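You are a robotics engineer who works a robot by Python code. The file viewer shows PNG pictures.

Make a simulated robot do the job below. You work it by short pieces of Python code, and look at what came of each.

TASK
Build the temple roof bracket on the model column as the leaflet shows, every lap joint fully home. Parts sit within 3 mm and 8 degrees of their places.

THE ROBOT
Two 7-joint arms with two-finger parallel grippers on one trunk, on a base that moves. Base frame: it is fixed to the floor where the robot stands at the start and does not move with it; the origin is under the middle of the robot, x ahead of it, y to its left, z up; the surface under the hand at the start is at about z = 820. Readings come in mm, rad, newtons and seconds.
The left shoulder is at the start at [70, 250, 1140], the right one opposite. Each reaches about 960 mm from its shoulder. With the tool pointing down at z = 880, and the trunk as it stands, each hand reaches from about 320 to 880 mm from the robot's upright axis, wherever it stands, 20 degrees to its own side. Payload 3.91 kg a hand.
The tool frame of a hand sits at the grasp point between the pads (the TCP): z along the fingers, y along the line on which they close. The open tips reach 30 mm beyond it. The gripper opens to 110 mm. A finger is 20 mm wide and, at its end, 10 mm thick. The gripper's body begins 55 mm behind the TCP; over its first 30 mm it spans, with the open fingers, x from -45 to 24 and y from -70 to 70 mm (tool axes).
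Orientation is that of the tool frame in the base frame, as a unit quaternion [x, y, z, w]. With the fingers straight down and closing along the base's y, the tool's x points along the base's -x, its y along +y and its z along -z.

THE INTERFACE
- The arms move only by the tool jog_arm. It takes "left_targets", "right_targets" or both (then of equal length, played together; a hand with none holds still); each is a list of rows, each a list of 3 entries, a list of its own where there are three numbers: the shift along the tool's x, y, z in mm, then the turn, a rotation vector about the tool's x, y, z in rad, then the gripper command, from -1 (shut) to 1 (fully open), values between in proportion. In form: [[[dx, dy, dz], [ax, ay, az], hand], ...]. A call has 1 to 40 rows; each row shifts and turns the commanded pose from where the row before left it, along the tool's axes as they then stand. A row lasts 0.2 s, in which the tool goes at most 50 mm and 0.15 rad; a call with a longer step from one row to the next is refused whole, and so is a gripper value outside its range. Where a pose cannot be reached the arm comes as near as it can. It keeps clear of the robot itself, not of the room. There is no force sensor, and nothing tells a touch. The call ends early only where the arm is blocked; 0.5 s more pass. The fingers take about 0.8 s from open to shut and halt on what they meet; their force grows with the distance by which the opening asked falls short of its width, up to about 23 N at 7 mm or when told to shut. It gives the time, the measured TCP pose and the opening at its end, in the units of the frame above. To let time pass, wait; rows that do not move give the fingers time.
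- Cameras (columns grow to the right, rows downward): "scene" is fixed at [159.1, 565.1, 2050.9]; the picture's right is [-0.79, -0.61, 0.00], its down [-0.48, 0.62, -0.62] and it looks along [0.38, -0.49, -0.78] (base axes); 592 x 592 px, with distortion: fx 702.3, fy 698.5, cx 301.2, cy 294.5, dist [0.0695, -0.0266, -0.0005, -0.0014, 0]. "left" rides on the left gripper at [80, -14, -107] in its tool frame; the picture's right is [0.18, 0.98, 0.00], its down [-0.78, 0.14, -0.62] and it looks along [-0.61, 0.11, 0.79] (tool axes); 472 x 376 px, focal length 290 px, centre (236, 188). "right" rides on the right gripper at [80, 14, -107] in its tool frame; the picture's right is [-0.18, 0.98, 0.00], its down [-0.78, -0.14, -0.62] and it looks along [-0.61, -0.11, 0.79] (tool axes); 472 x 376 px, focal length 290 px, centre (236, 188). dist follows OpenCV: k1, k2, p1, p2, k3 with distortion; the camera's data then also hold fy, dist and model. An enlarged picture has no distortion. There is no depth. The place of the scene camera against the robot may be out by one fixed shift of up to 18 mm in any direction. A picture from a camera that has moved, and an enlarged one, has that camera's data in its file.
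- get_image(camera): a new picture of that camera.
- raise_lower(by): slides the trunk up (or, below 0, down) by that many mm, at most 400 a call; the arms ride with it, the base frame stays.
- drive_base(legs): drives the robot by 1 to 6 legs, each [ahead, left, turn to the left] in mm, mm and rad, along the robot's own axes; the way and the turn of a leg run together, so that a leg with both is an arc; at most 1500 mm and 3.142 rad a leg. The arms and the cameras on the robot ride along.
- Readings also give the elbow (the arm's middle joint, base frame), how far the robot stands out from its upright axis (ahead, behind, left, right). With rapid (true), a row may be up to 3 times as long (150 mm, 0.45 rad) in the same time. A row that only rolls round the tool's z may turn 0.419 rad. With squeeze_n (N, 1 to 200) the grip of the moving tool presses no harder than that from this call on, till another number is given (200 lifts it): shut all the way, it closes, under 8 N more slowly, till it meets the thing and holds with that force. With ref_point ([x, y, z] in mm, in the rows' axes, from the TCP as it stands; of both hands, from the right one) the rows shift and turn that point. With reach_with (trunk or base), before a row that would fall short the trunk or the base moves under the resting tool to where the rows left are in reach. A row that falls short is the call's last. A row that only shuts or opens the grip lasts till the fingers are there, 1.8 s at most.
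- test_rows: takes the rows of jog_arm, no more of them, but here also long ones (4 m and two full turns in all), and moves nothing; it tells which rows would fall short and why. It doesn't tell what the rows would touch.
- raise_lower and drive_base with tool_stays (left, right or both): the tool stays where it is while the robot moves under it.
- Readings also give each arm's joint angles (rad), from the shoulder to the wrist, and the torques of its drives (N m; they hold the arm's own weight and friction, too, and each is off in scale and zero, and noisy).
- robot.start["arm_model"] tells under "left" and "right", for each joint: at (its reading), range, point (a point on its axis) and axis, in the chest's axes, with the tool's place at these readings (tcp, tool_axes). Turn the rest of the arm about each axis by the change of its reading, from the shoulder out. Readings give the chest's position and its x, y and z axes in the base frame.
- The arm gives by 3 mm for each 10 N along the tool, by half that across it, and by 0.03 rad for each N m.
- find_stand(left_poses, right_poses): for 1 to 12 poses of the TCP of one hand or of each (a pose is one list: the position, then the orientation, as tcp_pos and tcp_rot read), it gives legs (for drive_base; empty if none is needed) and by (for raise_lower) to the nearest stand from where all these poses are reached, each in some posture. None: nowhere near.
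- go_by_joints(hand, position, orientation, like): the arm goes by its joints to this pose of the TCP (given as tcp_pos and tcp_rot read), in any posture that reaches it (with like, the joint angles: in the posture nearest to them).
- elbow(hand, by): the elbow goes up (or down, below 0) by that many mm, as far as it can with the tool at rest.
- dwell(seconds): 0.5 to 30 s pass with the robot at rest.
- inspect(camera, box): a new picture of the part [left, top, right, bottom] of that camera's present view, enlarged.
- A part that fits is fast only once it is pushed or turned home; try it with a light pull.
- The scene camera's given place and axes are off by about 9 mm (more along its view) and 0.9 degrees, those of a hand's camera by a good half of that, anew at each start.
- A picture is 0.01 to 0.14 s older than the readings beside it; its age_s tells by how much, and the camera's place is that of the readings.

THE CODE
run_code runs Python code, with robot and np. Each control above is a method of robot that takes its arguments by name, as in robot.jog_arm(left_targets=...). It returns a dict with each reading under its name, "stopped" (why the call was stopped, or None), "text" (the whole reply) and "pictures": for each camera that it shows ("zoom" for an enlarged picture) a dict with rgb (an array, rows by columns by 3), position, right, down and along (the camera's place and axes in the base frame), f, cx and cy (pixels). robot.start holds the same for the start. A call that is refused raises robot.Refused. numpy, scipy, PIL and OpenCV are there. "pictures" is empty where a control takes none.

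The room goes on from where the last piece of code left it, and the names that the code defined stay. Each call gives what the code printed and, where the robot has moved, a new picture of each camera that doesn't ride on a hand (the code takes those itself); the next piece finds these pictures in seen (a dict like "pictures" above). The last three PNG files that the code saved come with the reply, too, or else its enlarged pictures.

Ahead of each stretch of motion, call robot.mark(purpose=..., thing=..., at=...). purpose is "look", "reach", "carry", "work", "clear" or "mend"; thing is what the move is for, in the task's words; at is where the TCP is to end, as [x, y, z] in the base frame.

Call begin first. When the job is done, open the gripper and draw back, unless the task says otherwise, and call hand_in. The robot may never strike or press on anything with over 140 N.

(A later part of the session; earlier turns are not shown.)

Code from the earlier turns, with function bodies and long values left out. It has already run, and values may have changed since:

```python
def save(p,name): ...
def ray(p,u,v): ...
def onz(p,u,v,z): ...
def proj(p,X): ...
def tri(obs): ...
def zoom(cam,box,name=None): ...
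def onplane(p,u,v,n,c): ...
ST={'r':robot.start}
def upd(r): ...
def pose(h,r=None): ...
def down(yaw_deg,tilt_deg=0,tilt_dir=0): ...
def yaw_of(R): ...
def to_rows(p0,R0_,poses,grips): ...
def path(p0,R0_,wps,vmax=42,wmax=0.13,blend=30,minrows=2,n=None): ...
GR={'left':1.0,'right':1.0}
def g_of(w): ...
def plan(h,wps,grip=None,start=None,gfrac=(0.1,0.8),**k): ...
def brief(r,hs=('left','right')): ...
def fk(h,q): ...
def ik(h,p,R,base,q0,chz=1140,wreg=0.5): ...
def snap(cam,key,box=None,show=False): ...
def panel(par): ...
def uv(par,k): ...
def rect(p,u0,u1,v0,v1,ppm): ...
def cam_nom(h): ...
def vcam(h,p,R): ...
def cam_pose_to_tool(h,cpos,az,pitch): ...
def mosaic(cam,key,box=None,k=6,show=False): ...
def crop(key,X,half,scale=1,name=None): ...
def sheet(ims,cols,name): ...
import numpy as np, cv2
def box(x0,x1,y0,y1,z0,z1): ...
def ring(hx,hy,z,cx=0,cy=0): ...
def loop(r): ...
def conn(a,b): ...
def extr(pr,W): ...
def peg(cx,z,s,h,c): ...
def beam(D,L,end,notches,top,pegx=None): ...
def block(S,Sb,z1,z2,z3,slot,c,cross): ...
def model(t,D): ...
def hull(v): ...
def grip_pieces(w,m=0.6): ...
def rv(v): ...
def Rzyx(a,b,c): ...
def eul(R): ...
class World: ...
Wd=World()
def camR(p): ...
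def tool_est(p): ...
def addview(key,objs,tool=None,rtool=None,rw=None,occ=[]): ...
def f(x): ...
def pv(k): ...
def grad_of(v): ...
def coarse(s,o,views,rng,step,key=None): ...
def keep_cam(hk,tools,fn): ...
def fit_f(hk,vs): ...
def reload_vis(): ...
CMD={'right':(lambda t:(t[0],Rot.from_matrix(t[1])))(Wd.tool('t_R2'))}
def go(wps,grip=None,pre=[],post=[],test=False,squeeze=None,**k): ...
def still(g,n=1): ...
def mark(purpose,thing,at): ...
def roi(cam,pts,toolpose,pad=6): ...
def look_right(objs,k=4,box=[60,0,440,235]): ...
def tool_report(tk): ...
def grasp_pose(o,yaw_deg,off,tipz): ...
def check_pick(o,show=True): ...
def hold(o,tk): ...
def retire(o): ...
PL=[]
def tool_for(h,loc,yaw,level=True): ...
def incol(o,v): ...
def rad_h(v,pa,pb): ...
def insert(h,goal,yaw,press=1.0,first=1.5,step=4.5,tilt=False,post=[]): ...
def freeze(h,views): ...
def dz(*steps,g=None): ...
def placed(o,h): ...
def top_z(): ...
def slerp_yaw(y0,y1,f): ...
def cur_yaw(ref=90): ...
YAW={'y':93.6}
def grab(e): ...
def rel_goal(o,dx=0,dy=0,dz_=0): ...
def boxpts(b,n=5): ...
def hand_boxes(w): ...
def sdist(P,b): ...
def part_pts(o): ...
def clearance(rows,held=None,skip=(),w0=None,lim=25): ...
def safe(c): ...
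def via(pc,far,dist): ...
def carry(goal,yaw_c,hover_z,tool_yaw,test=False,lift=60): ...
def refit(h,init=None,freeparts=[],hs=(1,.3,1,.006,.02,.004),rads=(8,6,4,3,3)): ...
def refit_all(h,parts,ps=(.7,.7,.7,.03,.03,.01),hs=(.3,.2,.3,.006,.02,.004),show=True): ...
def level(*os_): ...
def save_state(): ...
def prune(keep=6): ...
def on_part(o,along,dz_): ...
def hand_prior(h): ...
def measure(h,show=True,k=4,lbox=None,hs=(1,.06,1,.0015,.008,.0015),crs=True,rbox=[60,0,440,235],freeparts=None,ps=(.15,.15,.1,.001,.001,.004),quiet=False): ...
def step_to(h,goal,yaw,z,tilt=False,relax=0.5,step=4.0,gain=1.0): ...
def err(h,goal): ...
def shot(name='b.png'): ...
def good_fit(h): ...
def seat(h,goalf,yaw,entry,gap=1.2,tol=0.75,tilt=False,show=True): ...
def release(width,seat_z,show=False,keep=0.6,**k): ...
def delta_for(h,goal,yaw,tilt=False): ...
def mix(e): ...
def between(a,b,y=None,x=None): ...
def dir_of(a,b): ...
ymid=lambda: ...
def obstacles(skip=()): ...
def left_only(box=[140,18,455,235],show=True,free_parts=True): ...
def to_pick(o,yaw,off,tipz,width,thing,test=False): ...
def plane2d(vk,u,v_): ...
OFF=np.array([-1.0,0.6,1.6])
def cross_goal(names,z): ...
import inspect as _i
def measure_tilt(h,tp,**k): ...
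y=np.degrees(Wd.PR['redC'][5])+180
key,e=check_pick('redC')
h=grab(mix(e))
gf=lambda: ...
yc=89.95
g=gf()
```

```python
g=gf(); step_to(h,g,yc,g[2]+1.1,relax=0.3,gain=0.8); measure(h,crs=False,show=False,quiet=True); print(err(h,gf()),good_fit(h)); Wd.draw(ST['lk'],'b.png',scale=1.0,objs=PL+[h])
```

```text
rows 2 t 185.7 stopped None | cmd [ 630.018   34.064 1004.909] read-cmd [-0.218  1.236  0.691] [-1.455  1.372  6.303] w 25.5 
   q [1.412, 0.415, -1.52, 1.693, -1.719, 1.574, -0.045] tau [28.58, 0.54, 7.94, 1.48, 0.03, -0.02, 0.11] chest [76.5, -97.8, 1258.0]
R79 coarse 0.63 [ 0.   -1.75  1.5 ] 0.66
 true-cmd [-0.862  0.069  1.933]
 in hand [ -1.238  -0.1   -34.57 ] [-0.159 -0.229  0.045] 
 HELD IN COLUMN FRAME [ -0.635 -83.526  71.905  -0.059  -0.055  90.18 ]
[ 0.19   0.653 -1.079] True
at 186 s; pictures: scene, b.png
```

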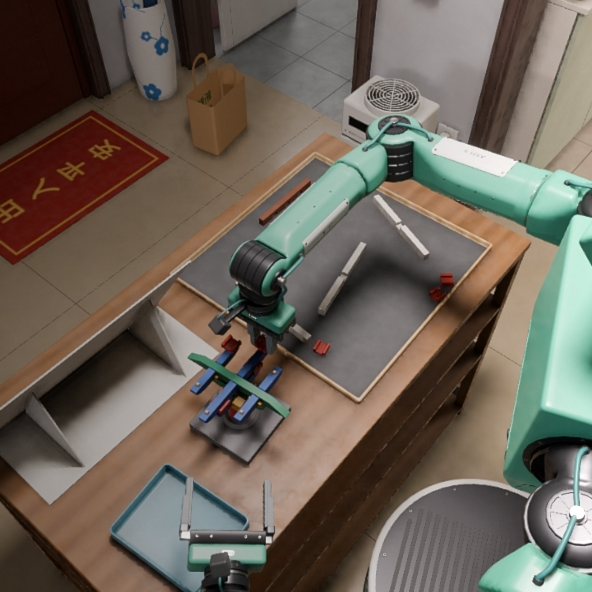

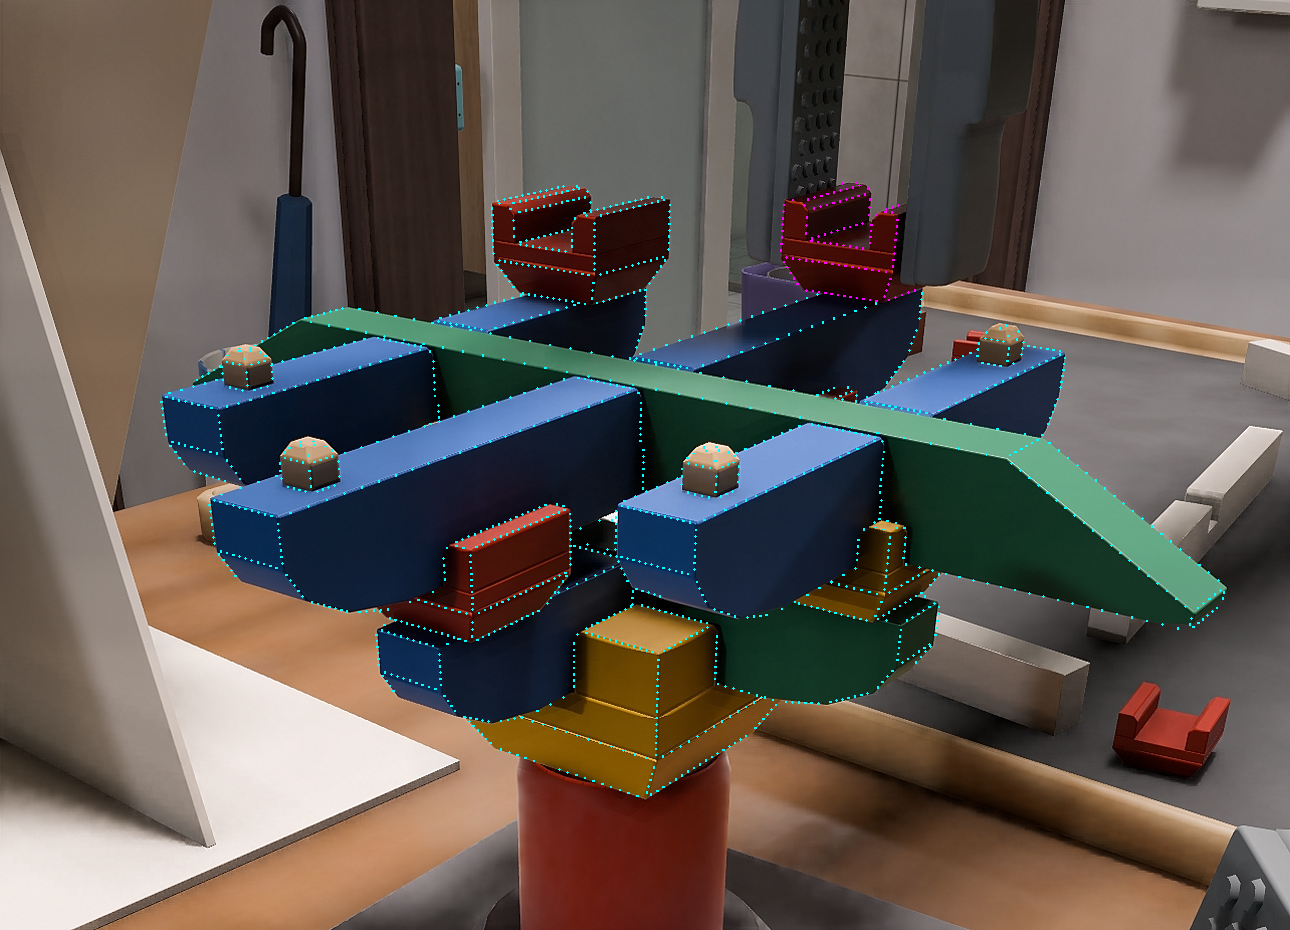

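```python
release(37,70.82); shot()
NEU=np.array([-0.6,0.0,1.9])
y=np.degrees(Wd.PR['redA'][5])
for yy in (y,y-180):
    try: to_pick('redA',yy,0,3.5,37,'red block',test=True)
    except AssertionError as ex: print('no',yy,ex)
```

```text
rows 1 t 186.3 stopped None | cmd [ 630.018   34.064 1004.909] read-cmd [-0.618  1.136  0.791] [-2.909  2.743  6.303] w 36.2 
   q [1.412, 0.415, -1.52, 1.693, -1.717, 1.576, -0.044] tau [29.04, 1.03, 8.4, 1.69, 0.07, -0.02, 0.06] chest [76.5, -97.8, 1258.0]
R80 coarse 0.63 [ 0.   -1.75  1.5 ] 0.61
 true-cmd [-1.121  0.105  1.692]
   big [ 0.267 -0.252 -0.043  0.089 -0.062 89.617] moved [-0.061  0.03  -0.002]
   blue1 [ 0.337 -0.164 20.974 -0.076  0.056 89.936] moved [-0.025 -0.024  0.06 ]
   garm [ -0.134  -0.452  20.995   0.011   0.027 179.942] moved [ 0.007 -0.04   0.02 ]
   yel1 [  47.844   -0.65    40.848    0.      -0.    -179.936] moved [0. 0. 0.]
   yel2 [ -48.251   -0.535   41.086    0.023    0.006 -179.987] moved [-0.018 -0.001  0.021]
   redE [  0.02  -48.182  40.824  -0.009   0.028  89.925] moved [ 0.07  -0.011 -0.069]
   redF [ 0.188 47.357 40.956 -0.066 -0.042 90.175] moved [-0.04  -0.097 -0.095]
   blueL [-0.228 -0.883 50.669 -0.159 -0.013 89.983] moved [ 0.014 -0.009 -0.157]
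   blue2 [47.693 -0.721 50.883 -0.149 -0.098 89.958] moved [0.026 0.002 0.012]
   blue3 [-48.608  -0.753  50.849   0.053   0.009  89.968] moved [-0.037  0.021  0.027]
   ang [  -0.485   -0.787   50.953    0.04     0.017 -179.912] moved [-0.096  0.012  0.05 ]
   redB [ 47.588 -49.118  70.888  -0.011  -0.016  89.997] moved [-0.029  0.043  0.058]
   redC [ -0.213 -83.434  70.826   0.025  -0.124  90.053] moved [0.421 0.092 0.006]
clearance {'blueL': (18.7, 0), 'blue2': (21.6, 0), 'blue3': (22.3, 0), 'redB': (11.8, 0), 'redC': (5.1, 0), 'redA': (19.9, 16)}
clearance {}
17 every row is in reach
clearance {'blueL': (18.7, 0), 'blue2': (21.6, 0), 'blue3': (22.3, 0), 'redB': (11.8, 0), 'redC': (5.1, 0), 'redA': (19.9, 16)}
clearance {}
17 every row is in reach
at 186 s; pictures: scene, b.png
```

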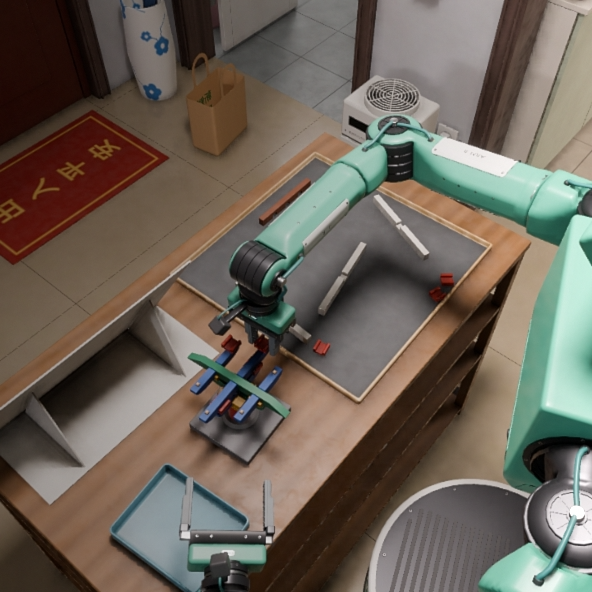

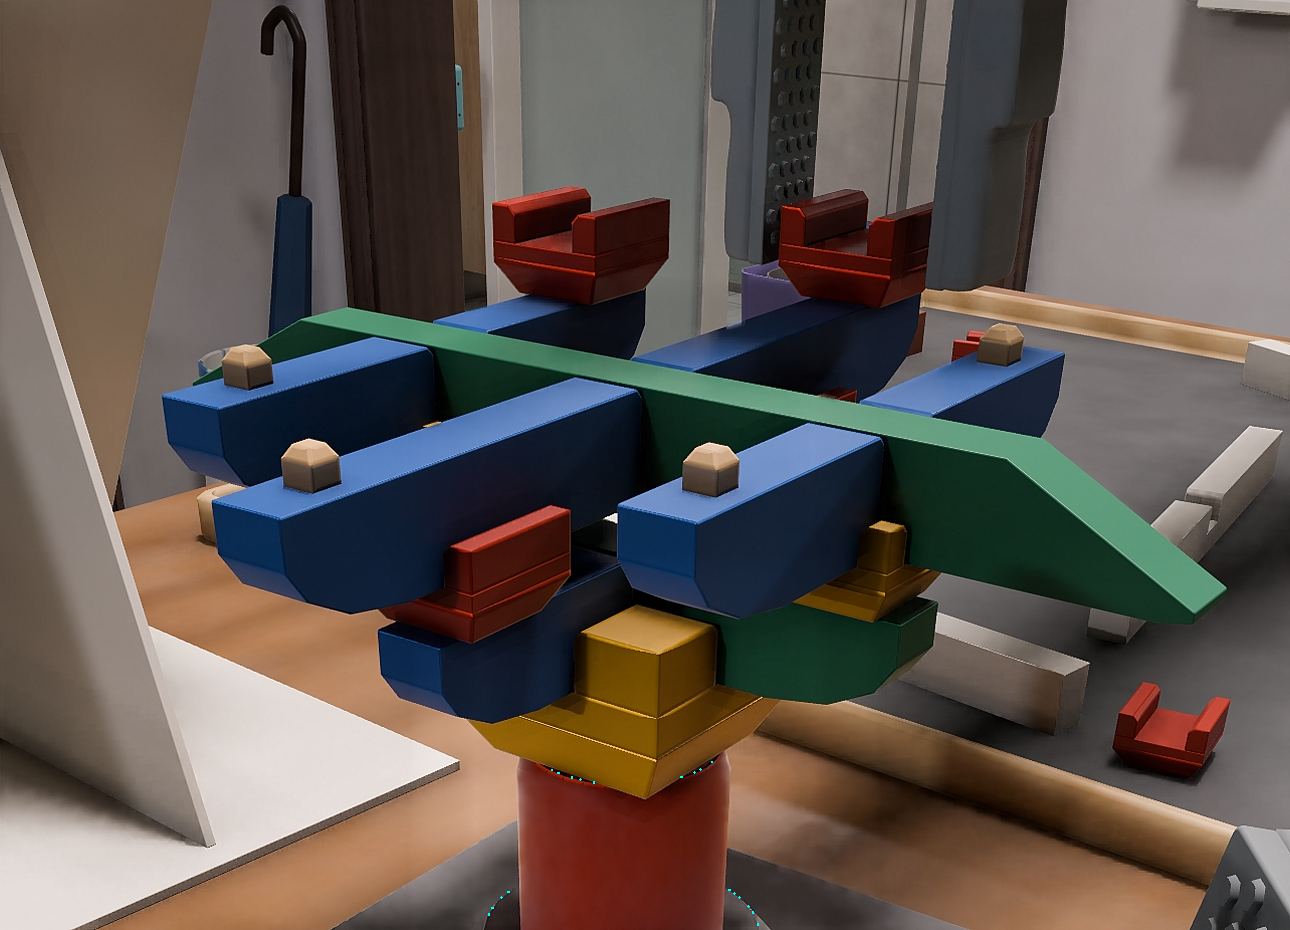

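```python
to_pick('redA',y-180,0,3.5,37,'red block'); key,e=check_pick('redA')
```

```text
clearance {'blueL': (18.7, 0), 'blue2': (21.6, 0), 'blue3': (22.3, 0), 'redB': (11.8, 0), 'redC': (5.1, 0), 'redA': (19.9, 16)}
clearance {}
17 every row is in reach
rows 17 t 190.7 stopped None | cmd [ 865.159 -462.837  891.585] read-cmd [-0.059  0.237  1.915] [-3.783 -2.387 -1.927] w 36.2 
   q [1.211, 1.031, -1.463, 1.072, -1.641, 1.304, 0.159] tau [24.57, 7.19, 6.32, 1.19, -0.1, 0.11, 0.12] chest [78.1, -101.9, 1259.3]
coarse (array([-0.25,  0.  ,  0.5 ]), np.float64(0.6433098877253113))
R81 {'brown': (123, 168, 0.27), 'redA': (165, 205, 0.48)}
part shift [0.02  0.147 0.    0.    0.    0.001]
true [ 865.293 -462.866  893.258] true-cmd [ 0.134 -0.028  1.672] [-4.154 -0.994  0.468]  true-read [-0.282 -0.027  0.123] [ 0.362 -0.529  0.995]
at 191 s; pictures: scene, a.png
```

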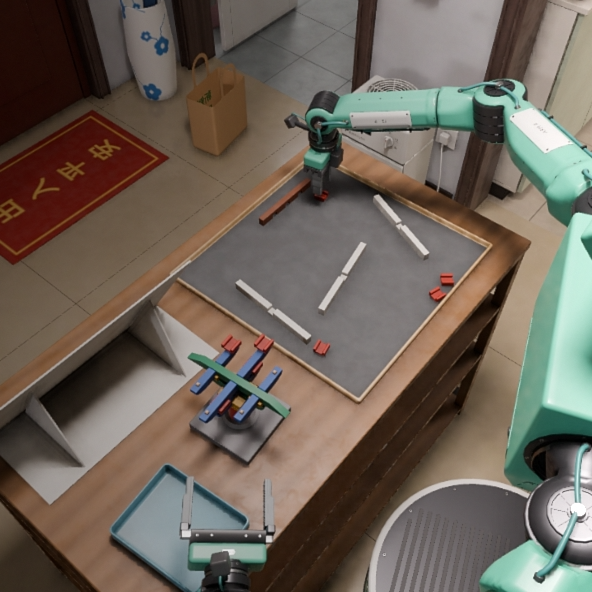

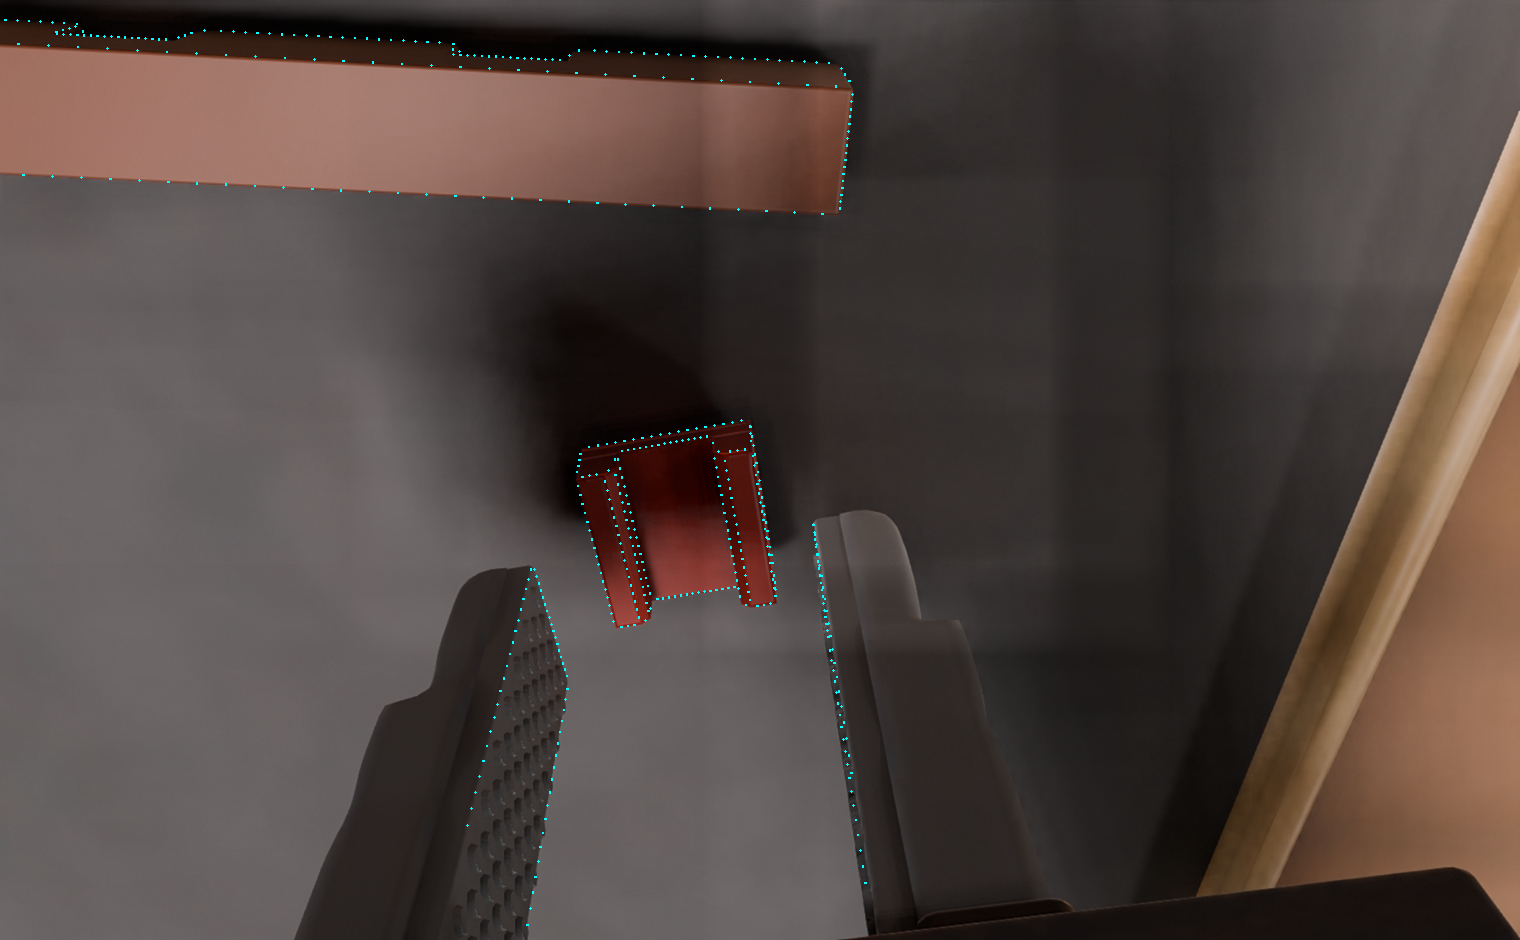

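```python
h=grab(mix(e)); gf=lambda:on_part('blue2',48,20); yc=89.95
print(gf()); carry(gf(),yc,gf()[2]+6+3.0,93.6); measure(h); print(err(h,gf()))
```

```text
rows 5 t 192.4 stopped None | cmd [ 864.294 -462.161  858.215] read-cmd [-0.594  1.261  2.985] [-3.981 -0.397 -0.243] w 25.1 
   q [1.162, 1.0, -1.466, 1.026, -1.639, 1.25, 0.145] tau [23.9, 7.13, 6.13, 1.01, 0.07, 0.01, 0.19] chest [78.0, -101.8, 1259.3]
[47.729 47.279 70.883]
clearance {'panel': (44.3, 12)}
21 every row is in reach
rows 21 t 197.1 stopped None | cmd [ 670.181  165.767 1012.354] read-cmd [0.319 3.533 0.346] [-0.     0.     3.411] w 25.1 
   q [1.449, 0.066, -1.524, 1.19, -1.702, 1.559, -0.194] tau [32.3, 0.11, 7.5, 1.66, 0.03, 0.19, 0.18] chest [75.9, -98.0, 1261.7]
coarse hand [-0.2   -0.4   -0.008] 0.6
R82 coarse 0.62 [ 0.25 -1.75  1.  ] 0.66
 R col 53/62 0.37 plate 39/43 0.21 big 11/18 0.51 blue1 26/28 0.65 garm 14/18 0.20 yel1 3/7 0.62 yel2 25/40 0.68 redE 12/13 0.86 redF 67/76 0.76 blueL 110/137 0.61 blue2 66/96 0.46 blue3 118/163 0.62 ang 117/134 0.36 redA_h 135/171 0.43
 L col 16/16 0.43 plate 25/25 0.42 big 119/136 0.43 blue1 55/63 0.58 garm 36/52 0.58 yel1 2/2 1.09 yel2 50/60 0.44 redE 8/8 0.35 redF 97/102 0.39 blueL 137/191 0.67 blue2 123/141 0.75 blue3 177/213 0.61 ang 132/154 0.26 redB 139/151 0.46 redC 132/143 0.45 redA_h 101/120 0.72
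 true-cmd [-0.464  2.152  2.41 ]
 in hand [ -0.322  -0.115 -34.008] [-0.116 -0.191  0.05 ] 
 HELD IN COLUMN FRAME [48.25  48.431 80.385 -0.07  -0.099 90.143]
[-0.635 -1.221 -9.446]
at 197 s; pictures: scene, a.png, b.png
```

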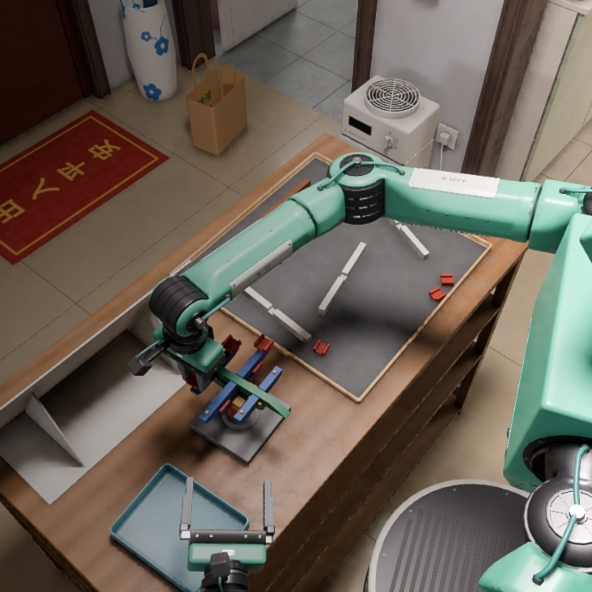

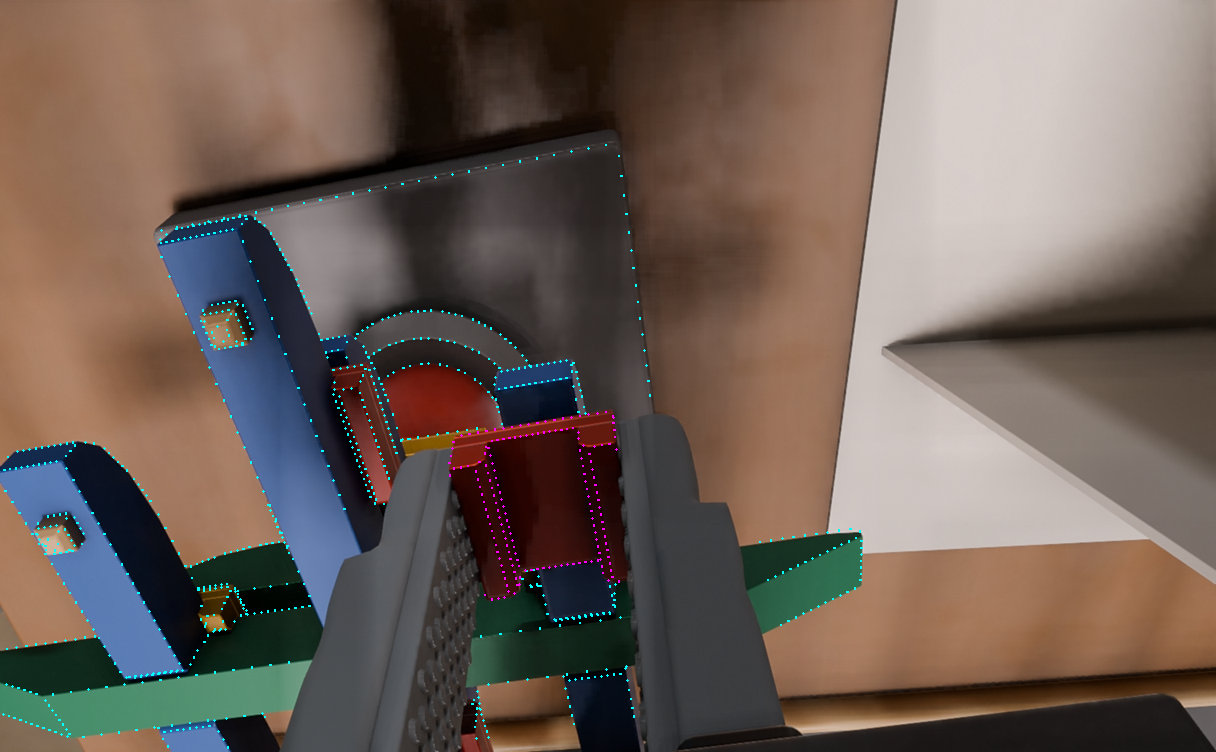

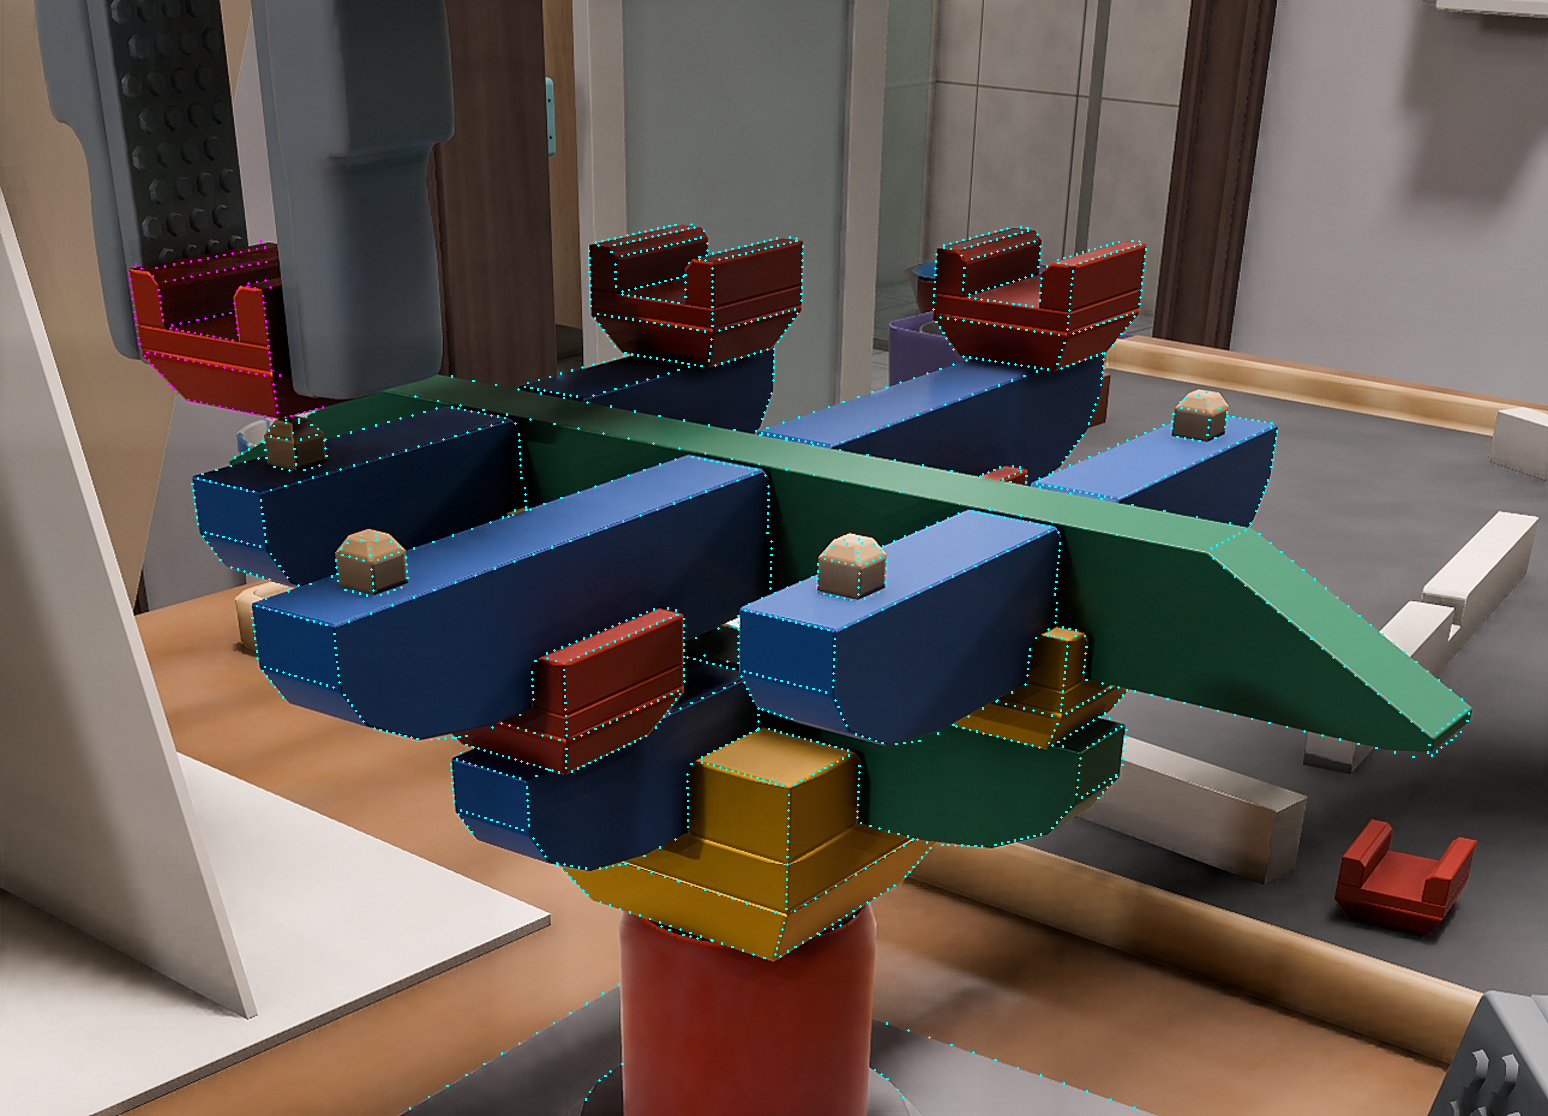

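```python
def quick(h):
    measure(h,crs=False,show=False,quiet=True); print('err',err(h,gf()),good_fit(h)); Wd.draw(ST['lk'],'b.png',scale=0.9,objs=PL+[h])
g=gf(); step_to(h,g,yc,g[2]+4.8,relax=0.55,gain=0.9); quick(h)
```

```text
rows 2 t 198.5 stopped None | cmd [ 669.746  165.7   1007.988] read-cmd [-0.046  0.7    0.912] [-0.     0.     3.411] w 25.1 
   q [1.442, 0.068, -1.529, 1.192, -1.705, 1.552, -0.194] tau [31.48, -1.08, 7.18, 1.14, 0.09, 0.13, 0.06] chest [75.9, -98.1, 1261.7]
R83 coarse 0.62 [-1.  -0.5  0.5] 0.64
 true-cmd [-0.523  1.565  1.445]
 in hand [ -0.311  -0.133 -34.032] [-0.12  -0.238  0.037] 
 HELD IN COLUMN FRAME [47.758 47.844 75.031 -0.114 -0.187 90.047]
err [-0.196 -0.636 -4.085] True
at 198 s; pictures: scene, b.png
```

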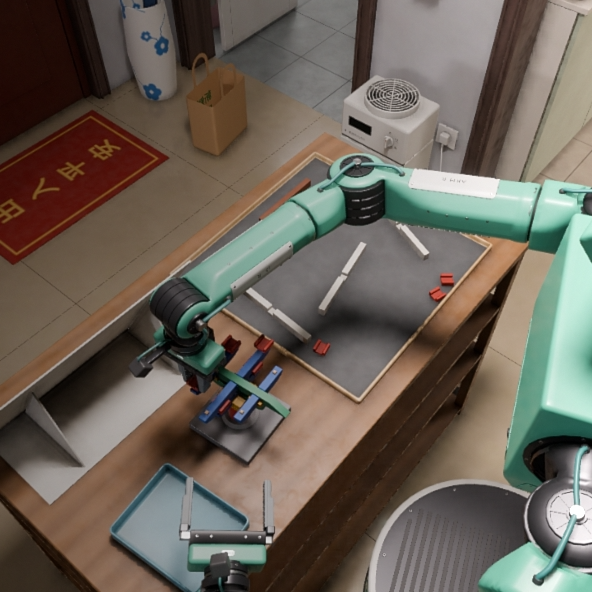

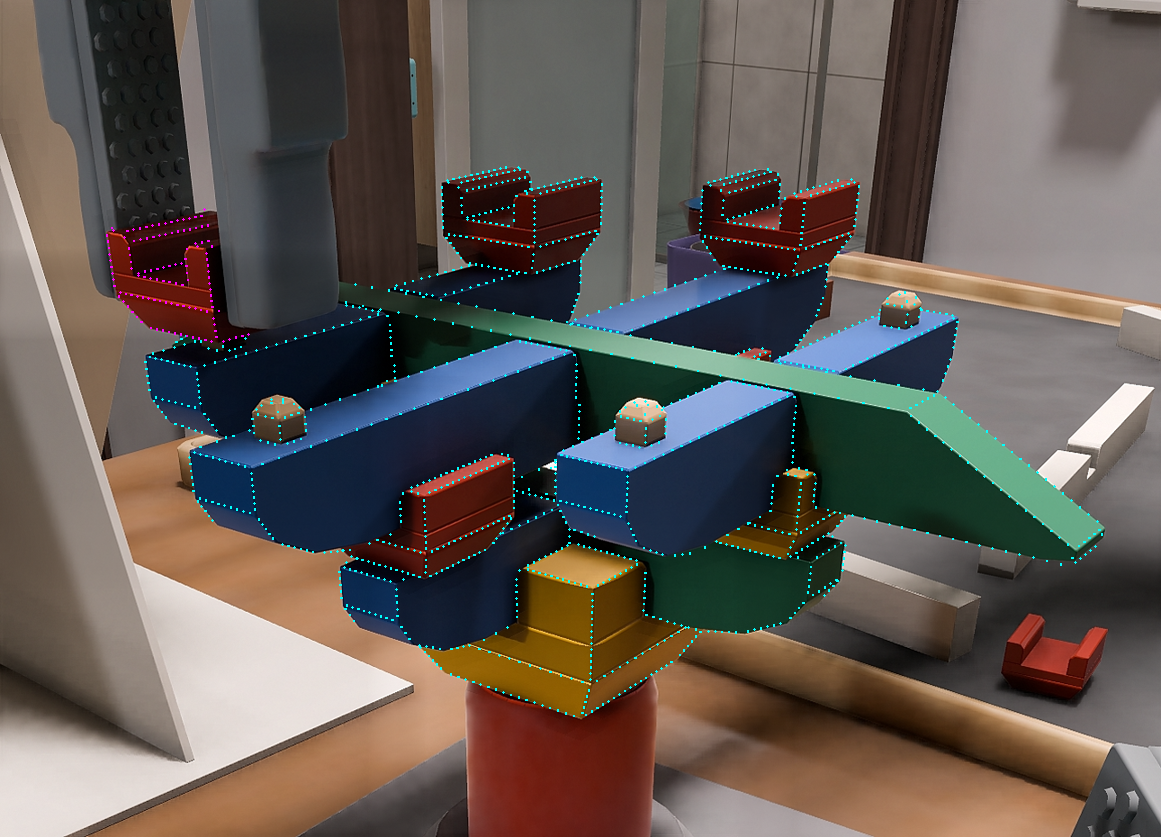

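```python
g=gf(); step_to(h,g,yc,g[2]+1.2,relax=0.25,gain=0.9); quick(h)
```

```text
rows 2 t 199.3 stopped None | cmd [ 669.624  165.47  1004.989] read-cmd [-0.824  1.63   1.411] [-0.087  2.826  3.411] w 25.1 
   q [1.438, 0.068, -1.531, 1.19, -1.707, 1.548, -0.194] tau [31.78, -0.76, 7.34, 1.44, 0.05, -0.05, 0.09] chest [75.9, -98.0, 1261.7]
R84 coarse 0.61 [ 0.25 -2.25  1.  ] 0.65
 true-cmd [-0.571  0.974  1.997]
 in hand [ -0.333  -0.121 -34.064] [-0.116 -0.265  0.051] 
 HELD IN COLUMN FRAME [47.489 47.012 72.553 -0.05  -0.212 90.057]
err [ 0.007  0.216 -1.578] True
at 199 s; pictures: scene, b.png
```

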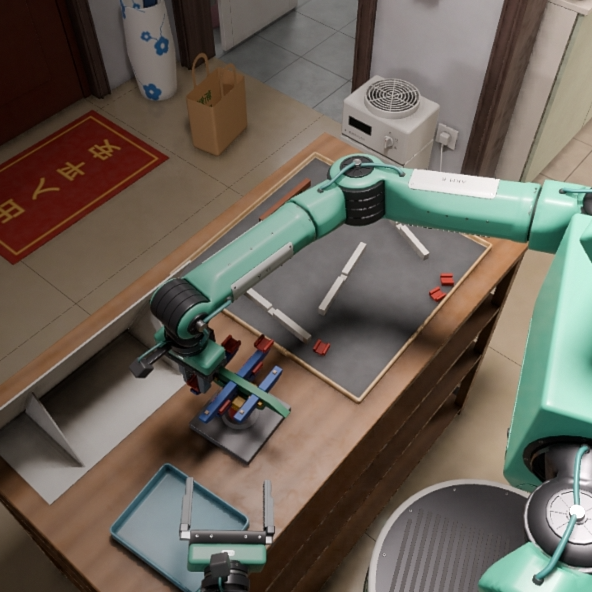

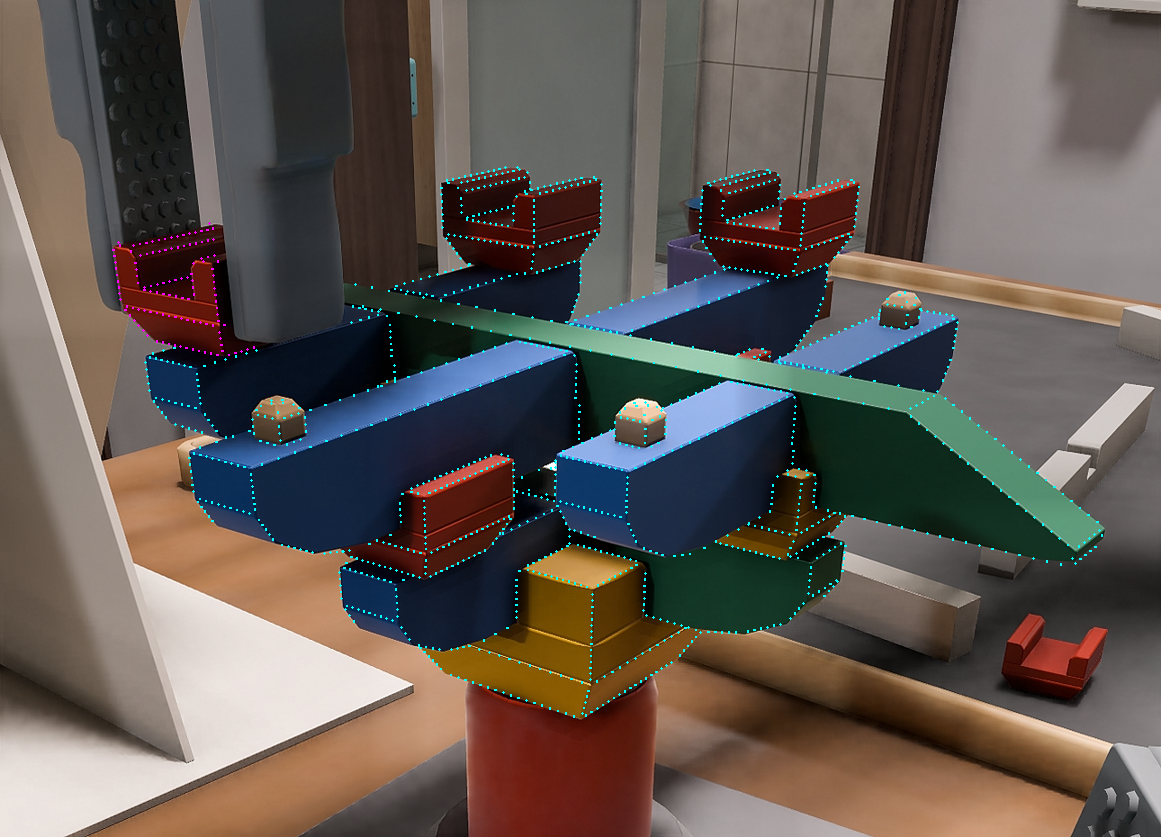

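```python
release(37,70.92); shot()
def pick_clear(o,yaw,off,tipz,width,lat=0,lim=12):
    gp,gR=grasp_pose(o,yaw,off,tipz); gp=gp+gR.apply([0,lat,0]); hov=gp+[0,0,30]
    sv=CMD['right'],GR['right']; CMD['right']=(hov,gR); GR['right']=g_of(width)
    try: return clearance(plan('right',[(gp-[0,0,1],gR)],start=CMD['right'],vmax=8),skip=[o],lim=lim)
    finally: CMD['right'],GR['right']=sv
y=np.degrees(Wd.PR['redD'][5])+180
for off in (0,-4,4):
    for w in (32,34):
        print(off,w,pick_clear('redD',y,off,3.5,w))
print(Wd.PR['redD'],Wd.PR['white3'])
```

```text
rows 3 t 200.1 stopped None | cmd [ 669.624  165.47  1003.956] read-cmd [-0.824  2.33  -0.056] [-1.457  1.369  3.411] w 36.5 
   q [1.436, 0.068, -1.531, 1.19, -1.707, 1.548, -0.195] tau [32.54, -0.11, 7.48, 1.42, 0.03, 0.07, 0.05] chest [75.9, -98.0, 1261.7]
R85 coarse 0.62 [ 0.25 -1.75  1.  ] 0.61
 true-cmd [-0.423  0.981  1.45 ]
   big [ 0.051 -0.146  0.063  0.032 -0.012 89.636] moved [-0.145  0.056  0.042]
   blue1 [ 0.224 -0.13  21.004 -0.017  0.051 90.059] moved [-0.005 -0.077  0.011]
   garm [  -0.144   -0.588   20.94     0.025    0.025 -179.933] moved [ 0.012 -0.053 -0.035]
   yel1 [  47.794   -0.699   40.974   -0.001    0.008 -179.889] moved [-0.05   0.026  0.053]
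   yel2 [ -48.207   -0.734   40.992    0.046    0.013 -179.717] moved [ 0.022 -0.096 -0.065]
   redE [  0.085 -48.006  40.765   0.014   0.02   90.061] moved [ 0.009  0.126 -0.065]
   redF [ 0.054 47.302 40.95  -0.083 -0.033 90.15 ] moved [-0.009 -0.076 -0.031]
   blueL [-0.268 -0.8   50.517 -0.038 -0.02  90.088] moved [-0.053  0.009 -0.031]
   blue2 [47.566 -0.669 50.889 -0.01   0.013 90.056] moved [-0.017  0.103 -0.085]
   blue3 [-48.628  -0.913  50.779  -0.001   0.061  90.183] moved [-0.014 -0.052 -0.034]
   ang [  -0.409   -0.96    50.837    0.059   -0.009 -179.741] moved [ 0.027 -0.049 -0.06 ]
   redB [ 47.848 -49.024  70.927   0.063  -0.071  90.432] moved [0.076 0.009 0.04 ]
   redC [ -0.134 -83.435  70.716   0.023  -0.03   90.423] moved [-0.021 -0.042 -0.056]
   redA [47.796 47.562 71.015 -0.009 -0.043 89.973] moved [0.308 0.55  0.095]
0 32 {'blueL': (5.9, 2), 'redC': (4.2, 5), 'white3': (3.9, 2)}
0 34 {'blueL': (5.9, 2), 'redC': (4.2, 5), 'white3': (3.0, 5)}
-4 32 {'blueL': (4.9, 2), 'redC': (0.3, 0), 'white3': (5.1, 2)}
-4 34 {'blueL': (4.9, 2), 'redC': (0.3, 0), 'white3': (4.1, 2)}
4 32 {'blueL': (8.8, 2), 'redC': (8.1, 1), 'white3': (3.3, 2)}
4 34 {'blueL': (8.8, 2), 'redC': (8.1, 1), 'white3': (2.3, 2)}
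[ 595.974 -103.415    0.       0.       0.      -1.385] [ 735.169 -114.723    0.       0.       0.       3.034]
at 200 s; pictures: scene, b.png
```

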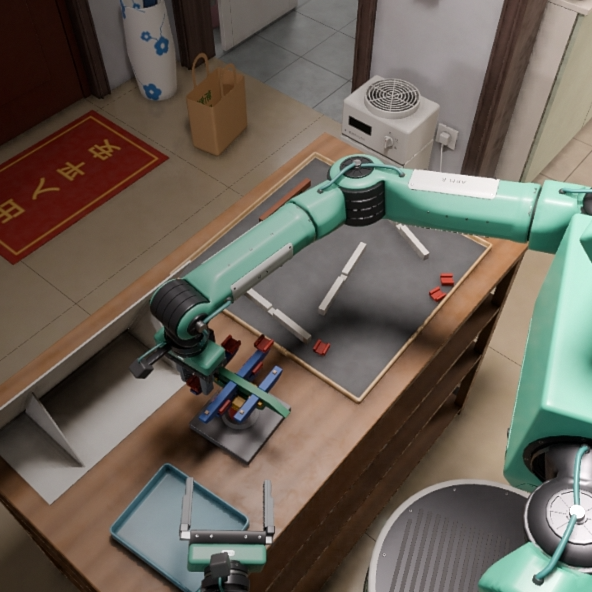

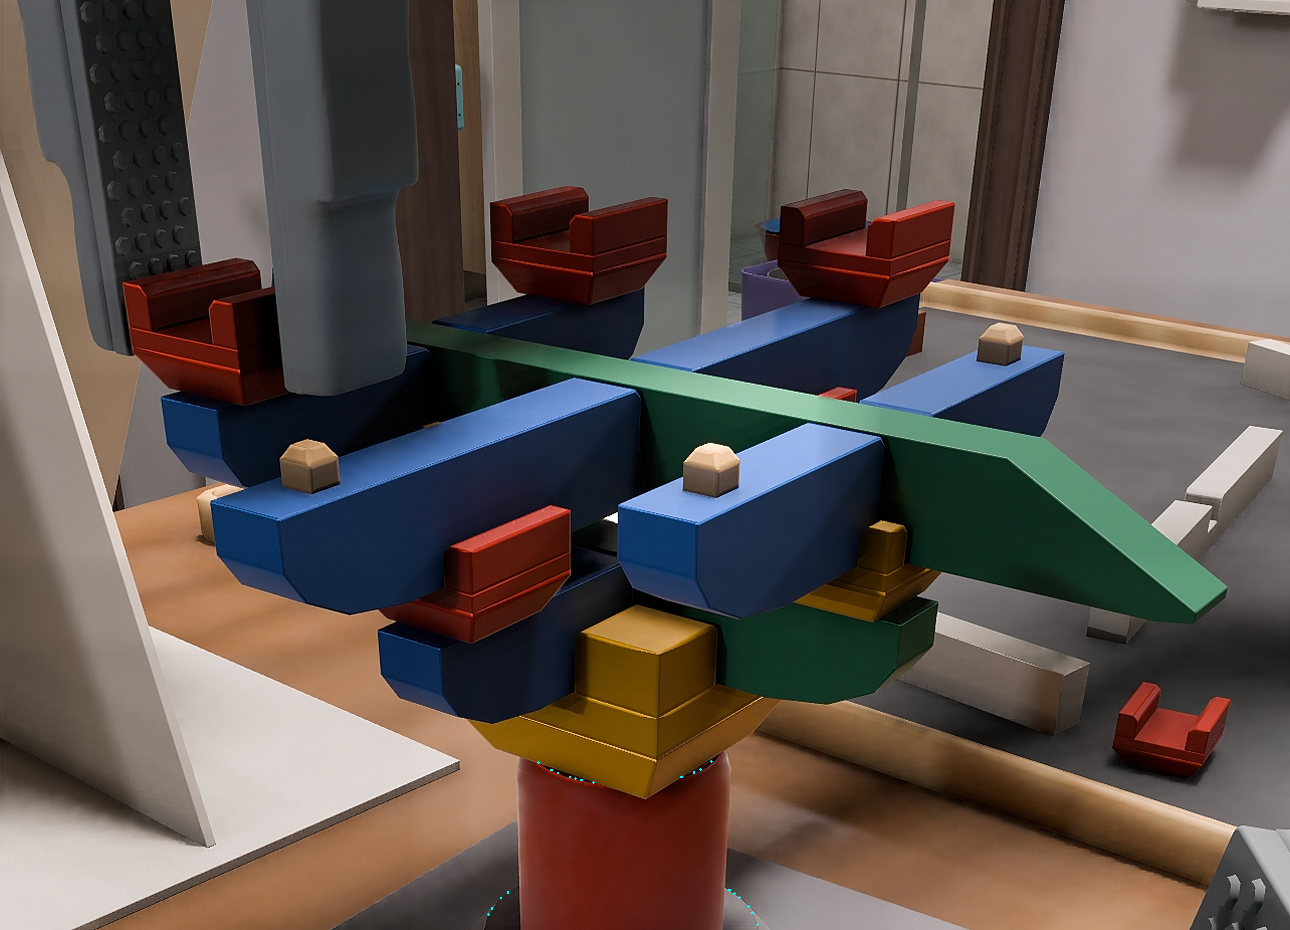

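```python
y=np.degrees(Wd.PR['redD'][5])+270
print(y,pick_clear('redD',y,0,3.5,37,lim=60))
to_pick('redD',y,0,3.5,37,'red block',test=True)
src=_i.getsource(measure)
src=src.replace("    if freeparts is None: freeparts=list(PL)\n","    if freeparts is None: freeparts=list(PL)\n    ax=3 if h and round(Wd.PR[h][5]/(np.pi/2))%2 else 4\n    sw=lambda t:tuple(t) if ax==4 else (t[0],t[1],t[2],t[4],t[3],t[5])\n")
src=src.replace("hs if crs else (.15,.06,.15,.0015,.008,.0015))","sw(hs if crs else (.15,.06,.15,.0015,.008,.0015)))").replace("{0:2.4,2:2.4,4:0.024},{0:0.2,2:0.2,4:0.004}","{0:2.4,2:2.4,ax:0.024},{0:0.2,2:0.2,ax:0.004}")
MEASURE_SRC=src; exec(src)
def hand_prior(h):
    d=Wd.PR[h].copy(); n=round(d[5]/(np.pi/2)); d[1]=ST.get('lat',0)-0.08; d[5]=n*np.pi/2+0.001
    if n%2: d[4]=0.003*(1 if n%4==1 else -1)
    else: d[3]=-0.003*(1 if n%4==0 else -1)
    return d
```

```text
190.66756004824342 {'blueL': (43.4, 5), 'redC': (43.7, 5), 'white2': (57.1, 5), 'white3': (20.3, 2), 'rim': (17.3, 5)}
clearance {'panel': (60.0, 1), 'blueL': (11.3, 10), 'blue2': (17.6, 0), 'redC': (1.7, 10), 'redA': (5.4, 0), 'redD': (19.9, 16)}
clearance {}
17 every row is in reach
at 200 s; pictures: scene
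```

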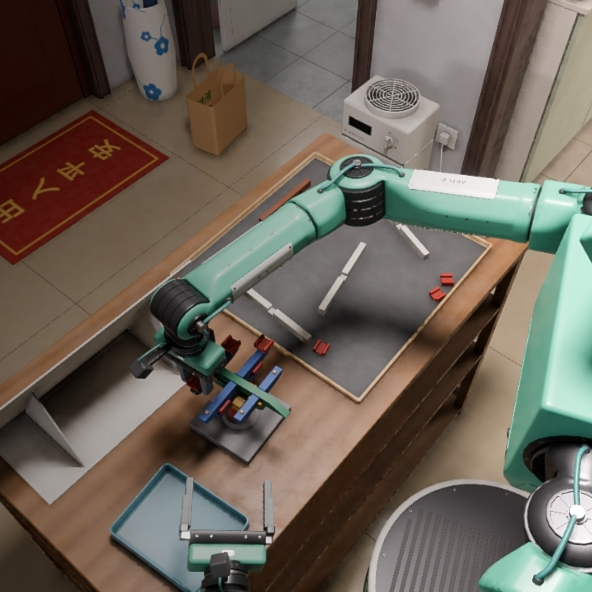

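```python
def to_pick2(o,yaw,off,tipz,width,thing,test=False,lat=0,back=15,hz=37,minc=12):
    "as to_pick, but stays high till over the part"
    gp,gR=grasp_pose(o,yaw,off,tipz); gp=gp+gR.apply([0,lat,0]); hov=np.r_[gp[:2],Wd.PR['floor'][0]+hz+30]-OFF
    p0,R0_=CMD['right']; y0=cur_yaw(YAW['y']); zc=top_z()+30+22
    up=np.r_[p0[:2],max(zc+8,p0[2]+30)]; u=(hov[:2]-p0[:2])/np.linalg.norm(hov[:2]-p0[:2])
    wps=([(up,R0_)] if p0[2]<zc else [])+[(np.r_[hov[:2]-u*back,zc],slerp_yaw(y0,yaw,0.9)),(hov+[0,0,35],gR),(hov,gR)]
    kw=dict(grip=g_of(width),gfrac=(0.3,0.7),blend=24)
    rows=plan('right',wps,start=CMD['right'],**kw); c=clearance(rows,lim=35); print(c)
    assert all(v[0]>minc or v[1]<=1 for k,v in c.items()),c
    print(pick_clear(o,yaw,off,tipz,width,lat))
    t=robot.test_rows(right_targets=rows+to_rows(hov,gR,[(gp-OFF,gR)],[g_of(width)]))['text']; print(len(rows),t); assert t.startswith('every row')
    if test: return
    mark('reach',thing,gp); r=go(wps,**kw); YAW['y']=yaw; ST['pick']=(o,yaw,off,tipz,thing)
    return r
to_pick2('redD',y,0,3.5,37,'red block',test=True)
```

```text
{'panel': (60.0, 1), 'redF': (27.8, 0), 'blueL': (19.3, 0), 'blue2': (18.0, 0), 'ang': (33.2, 0), 'redB': (27.4, 6), 'redC': (26.0, 9), 'redA': (5.4, 0), 'white3': (25.7, 17), 'redD': (19.9, 17), 'rim': (32.1, 17)}
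{}
18 every row is in reach
at 200 s; pictures: scene
```

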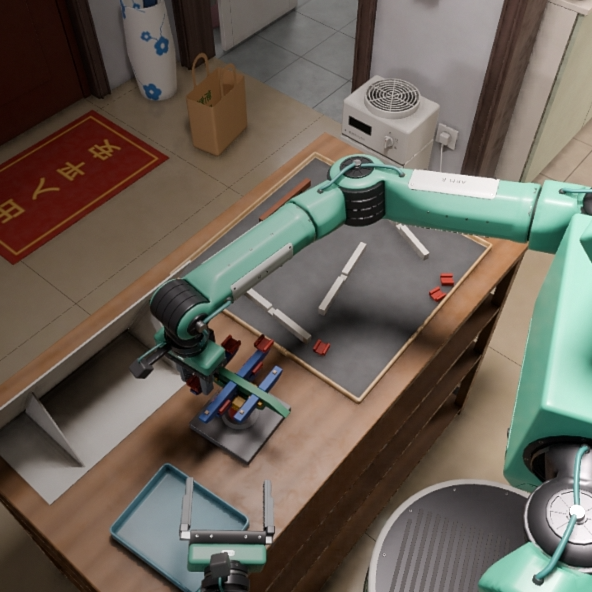

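```python
to_pick2('redD',y,0,3.5,37,'red block'); key,e=check_pick('redD')
```

```text
{'panel': (60.0, 1), 'redF': (27.8, 0), 'blueL': (19.3, 0), 'blue2': (18.0, 0), 'ang': (33.2, 0), 'redB': (27.4, 6), 'redC': (26.0, 9), 'redA': (5.4, 0), 'white3': (25.7, 17), 'redD': (19.9, 17), 'rim': (32.1, 17)}
{}
18 every row is in reach
rows 18 t 204.1 stopped None | cmd [ 596.974 -104.015  891.585] read-cmd [-0.374  0.415  2.515] [-4.168  1.619 -3.959] w 36.5 
   q [1.253, 0.735, -1.667, 1.95, -1.911, 1.381, -1.745] tau [23.67, 2.47, 7.3, 3.62, -0.02, 0.12, 0.09] chest [77.1, -100.0, 1261.3]
coarse (array([ 0.75, -1.75,  0.  ]), np.float64(0.5707613565379691))
R86 {'white2': (65, 73, 0.3), 'white3': (42, 70, 0.3), 'redD': (141, 203, 0.64)}
part shift [ 0.036  0.181  0.     0.     0.    -0.002]
true [ 596.412 -104.37   894.051] true-cmd [-0.562 -0.355  2.466] [-3.718 -0.419 -3.436]  true-read [ 0.286 -1.675  0.487] [-0.443 -0.049  1.272]
at 204 s; pictures: scene, a.png
```

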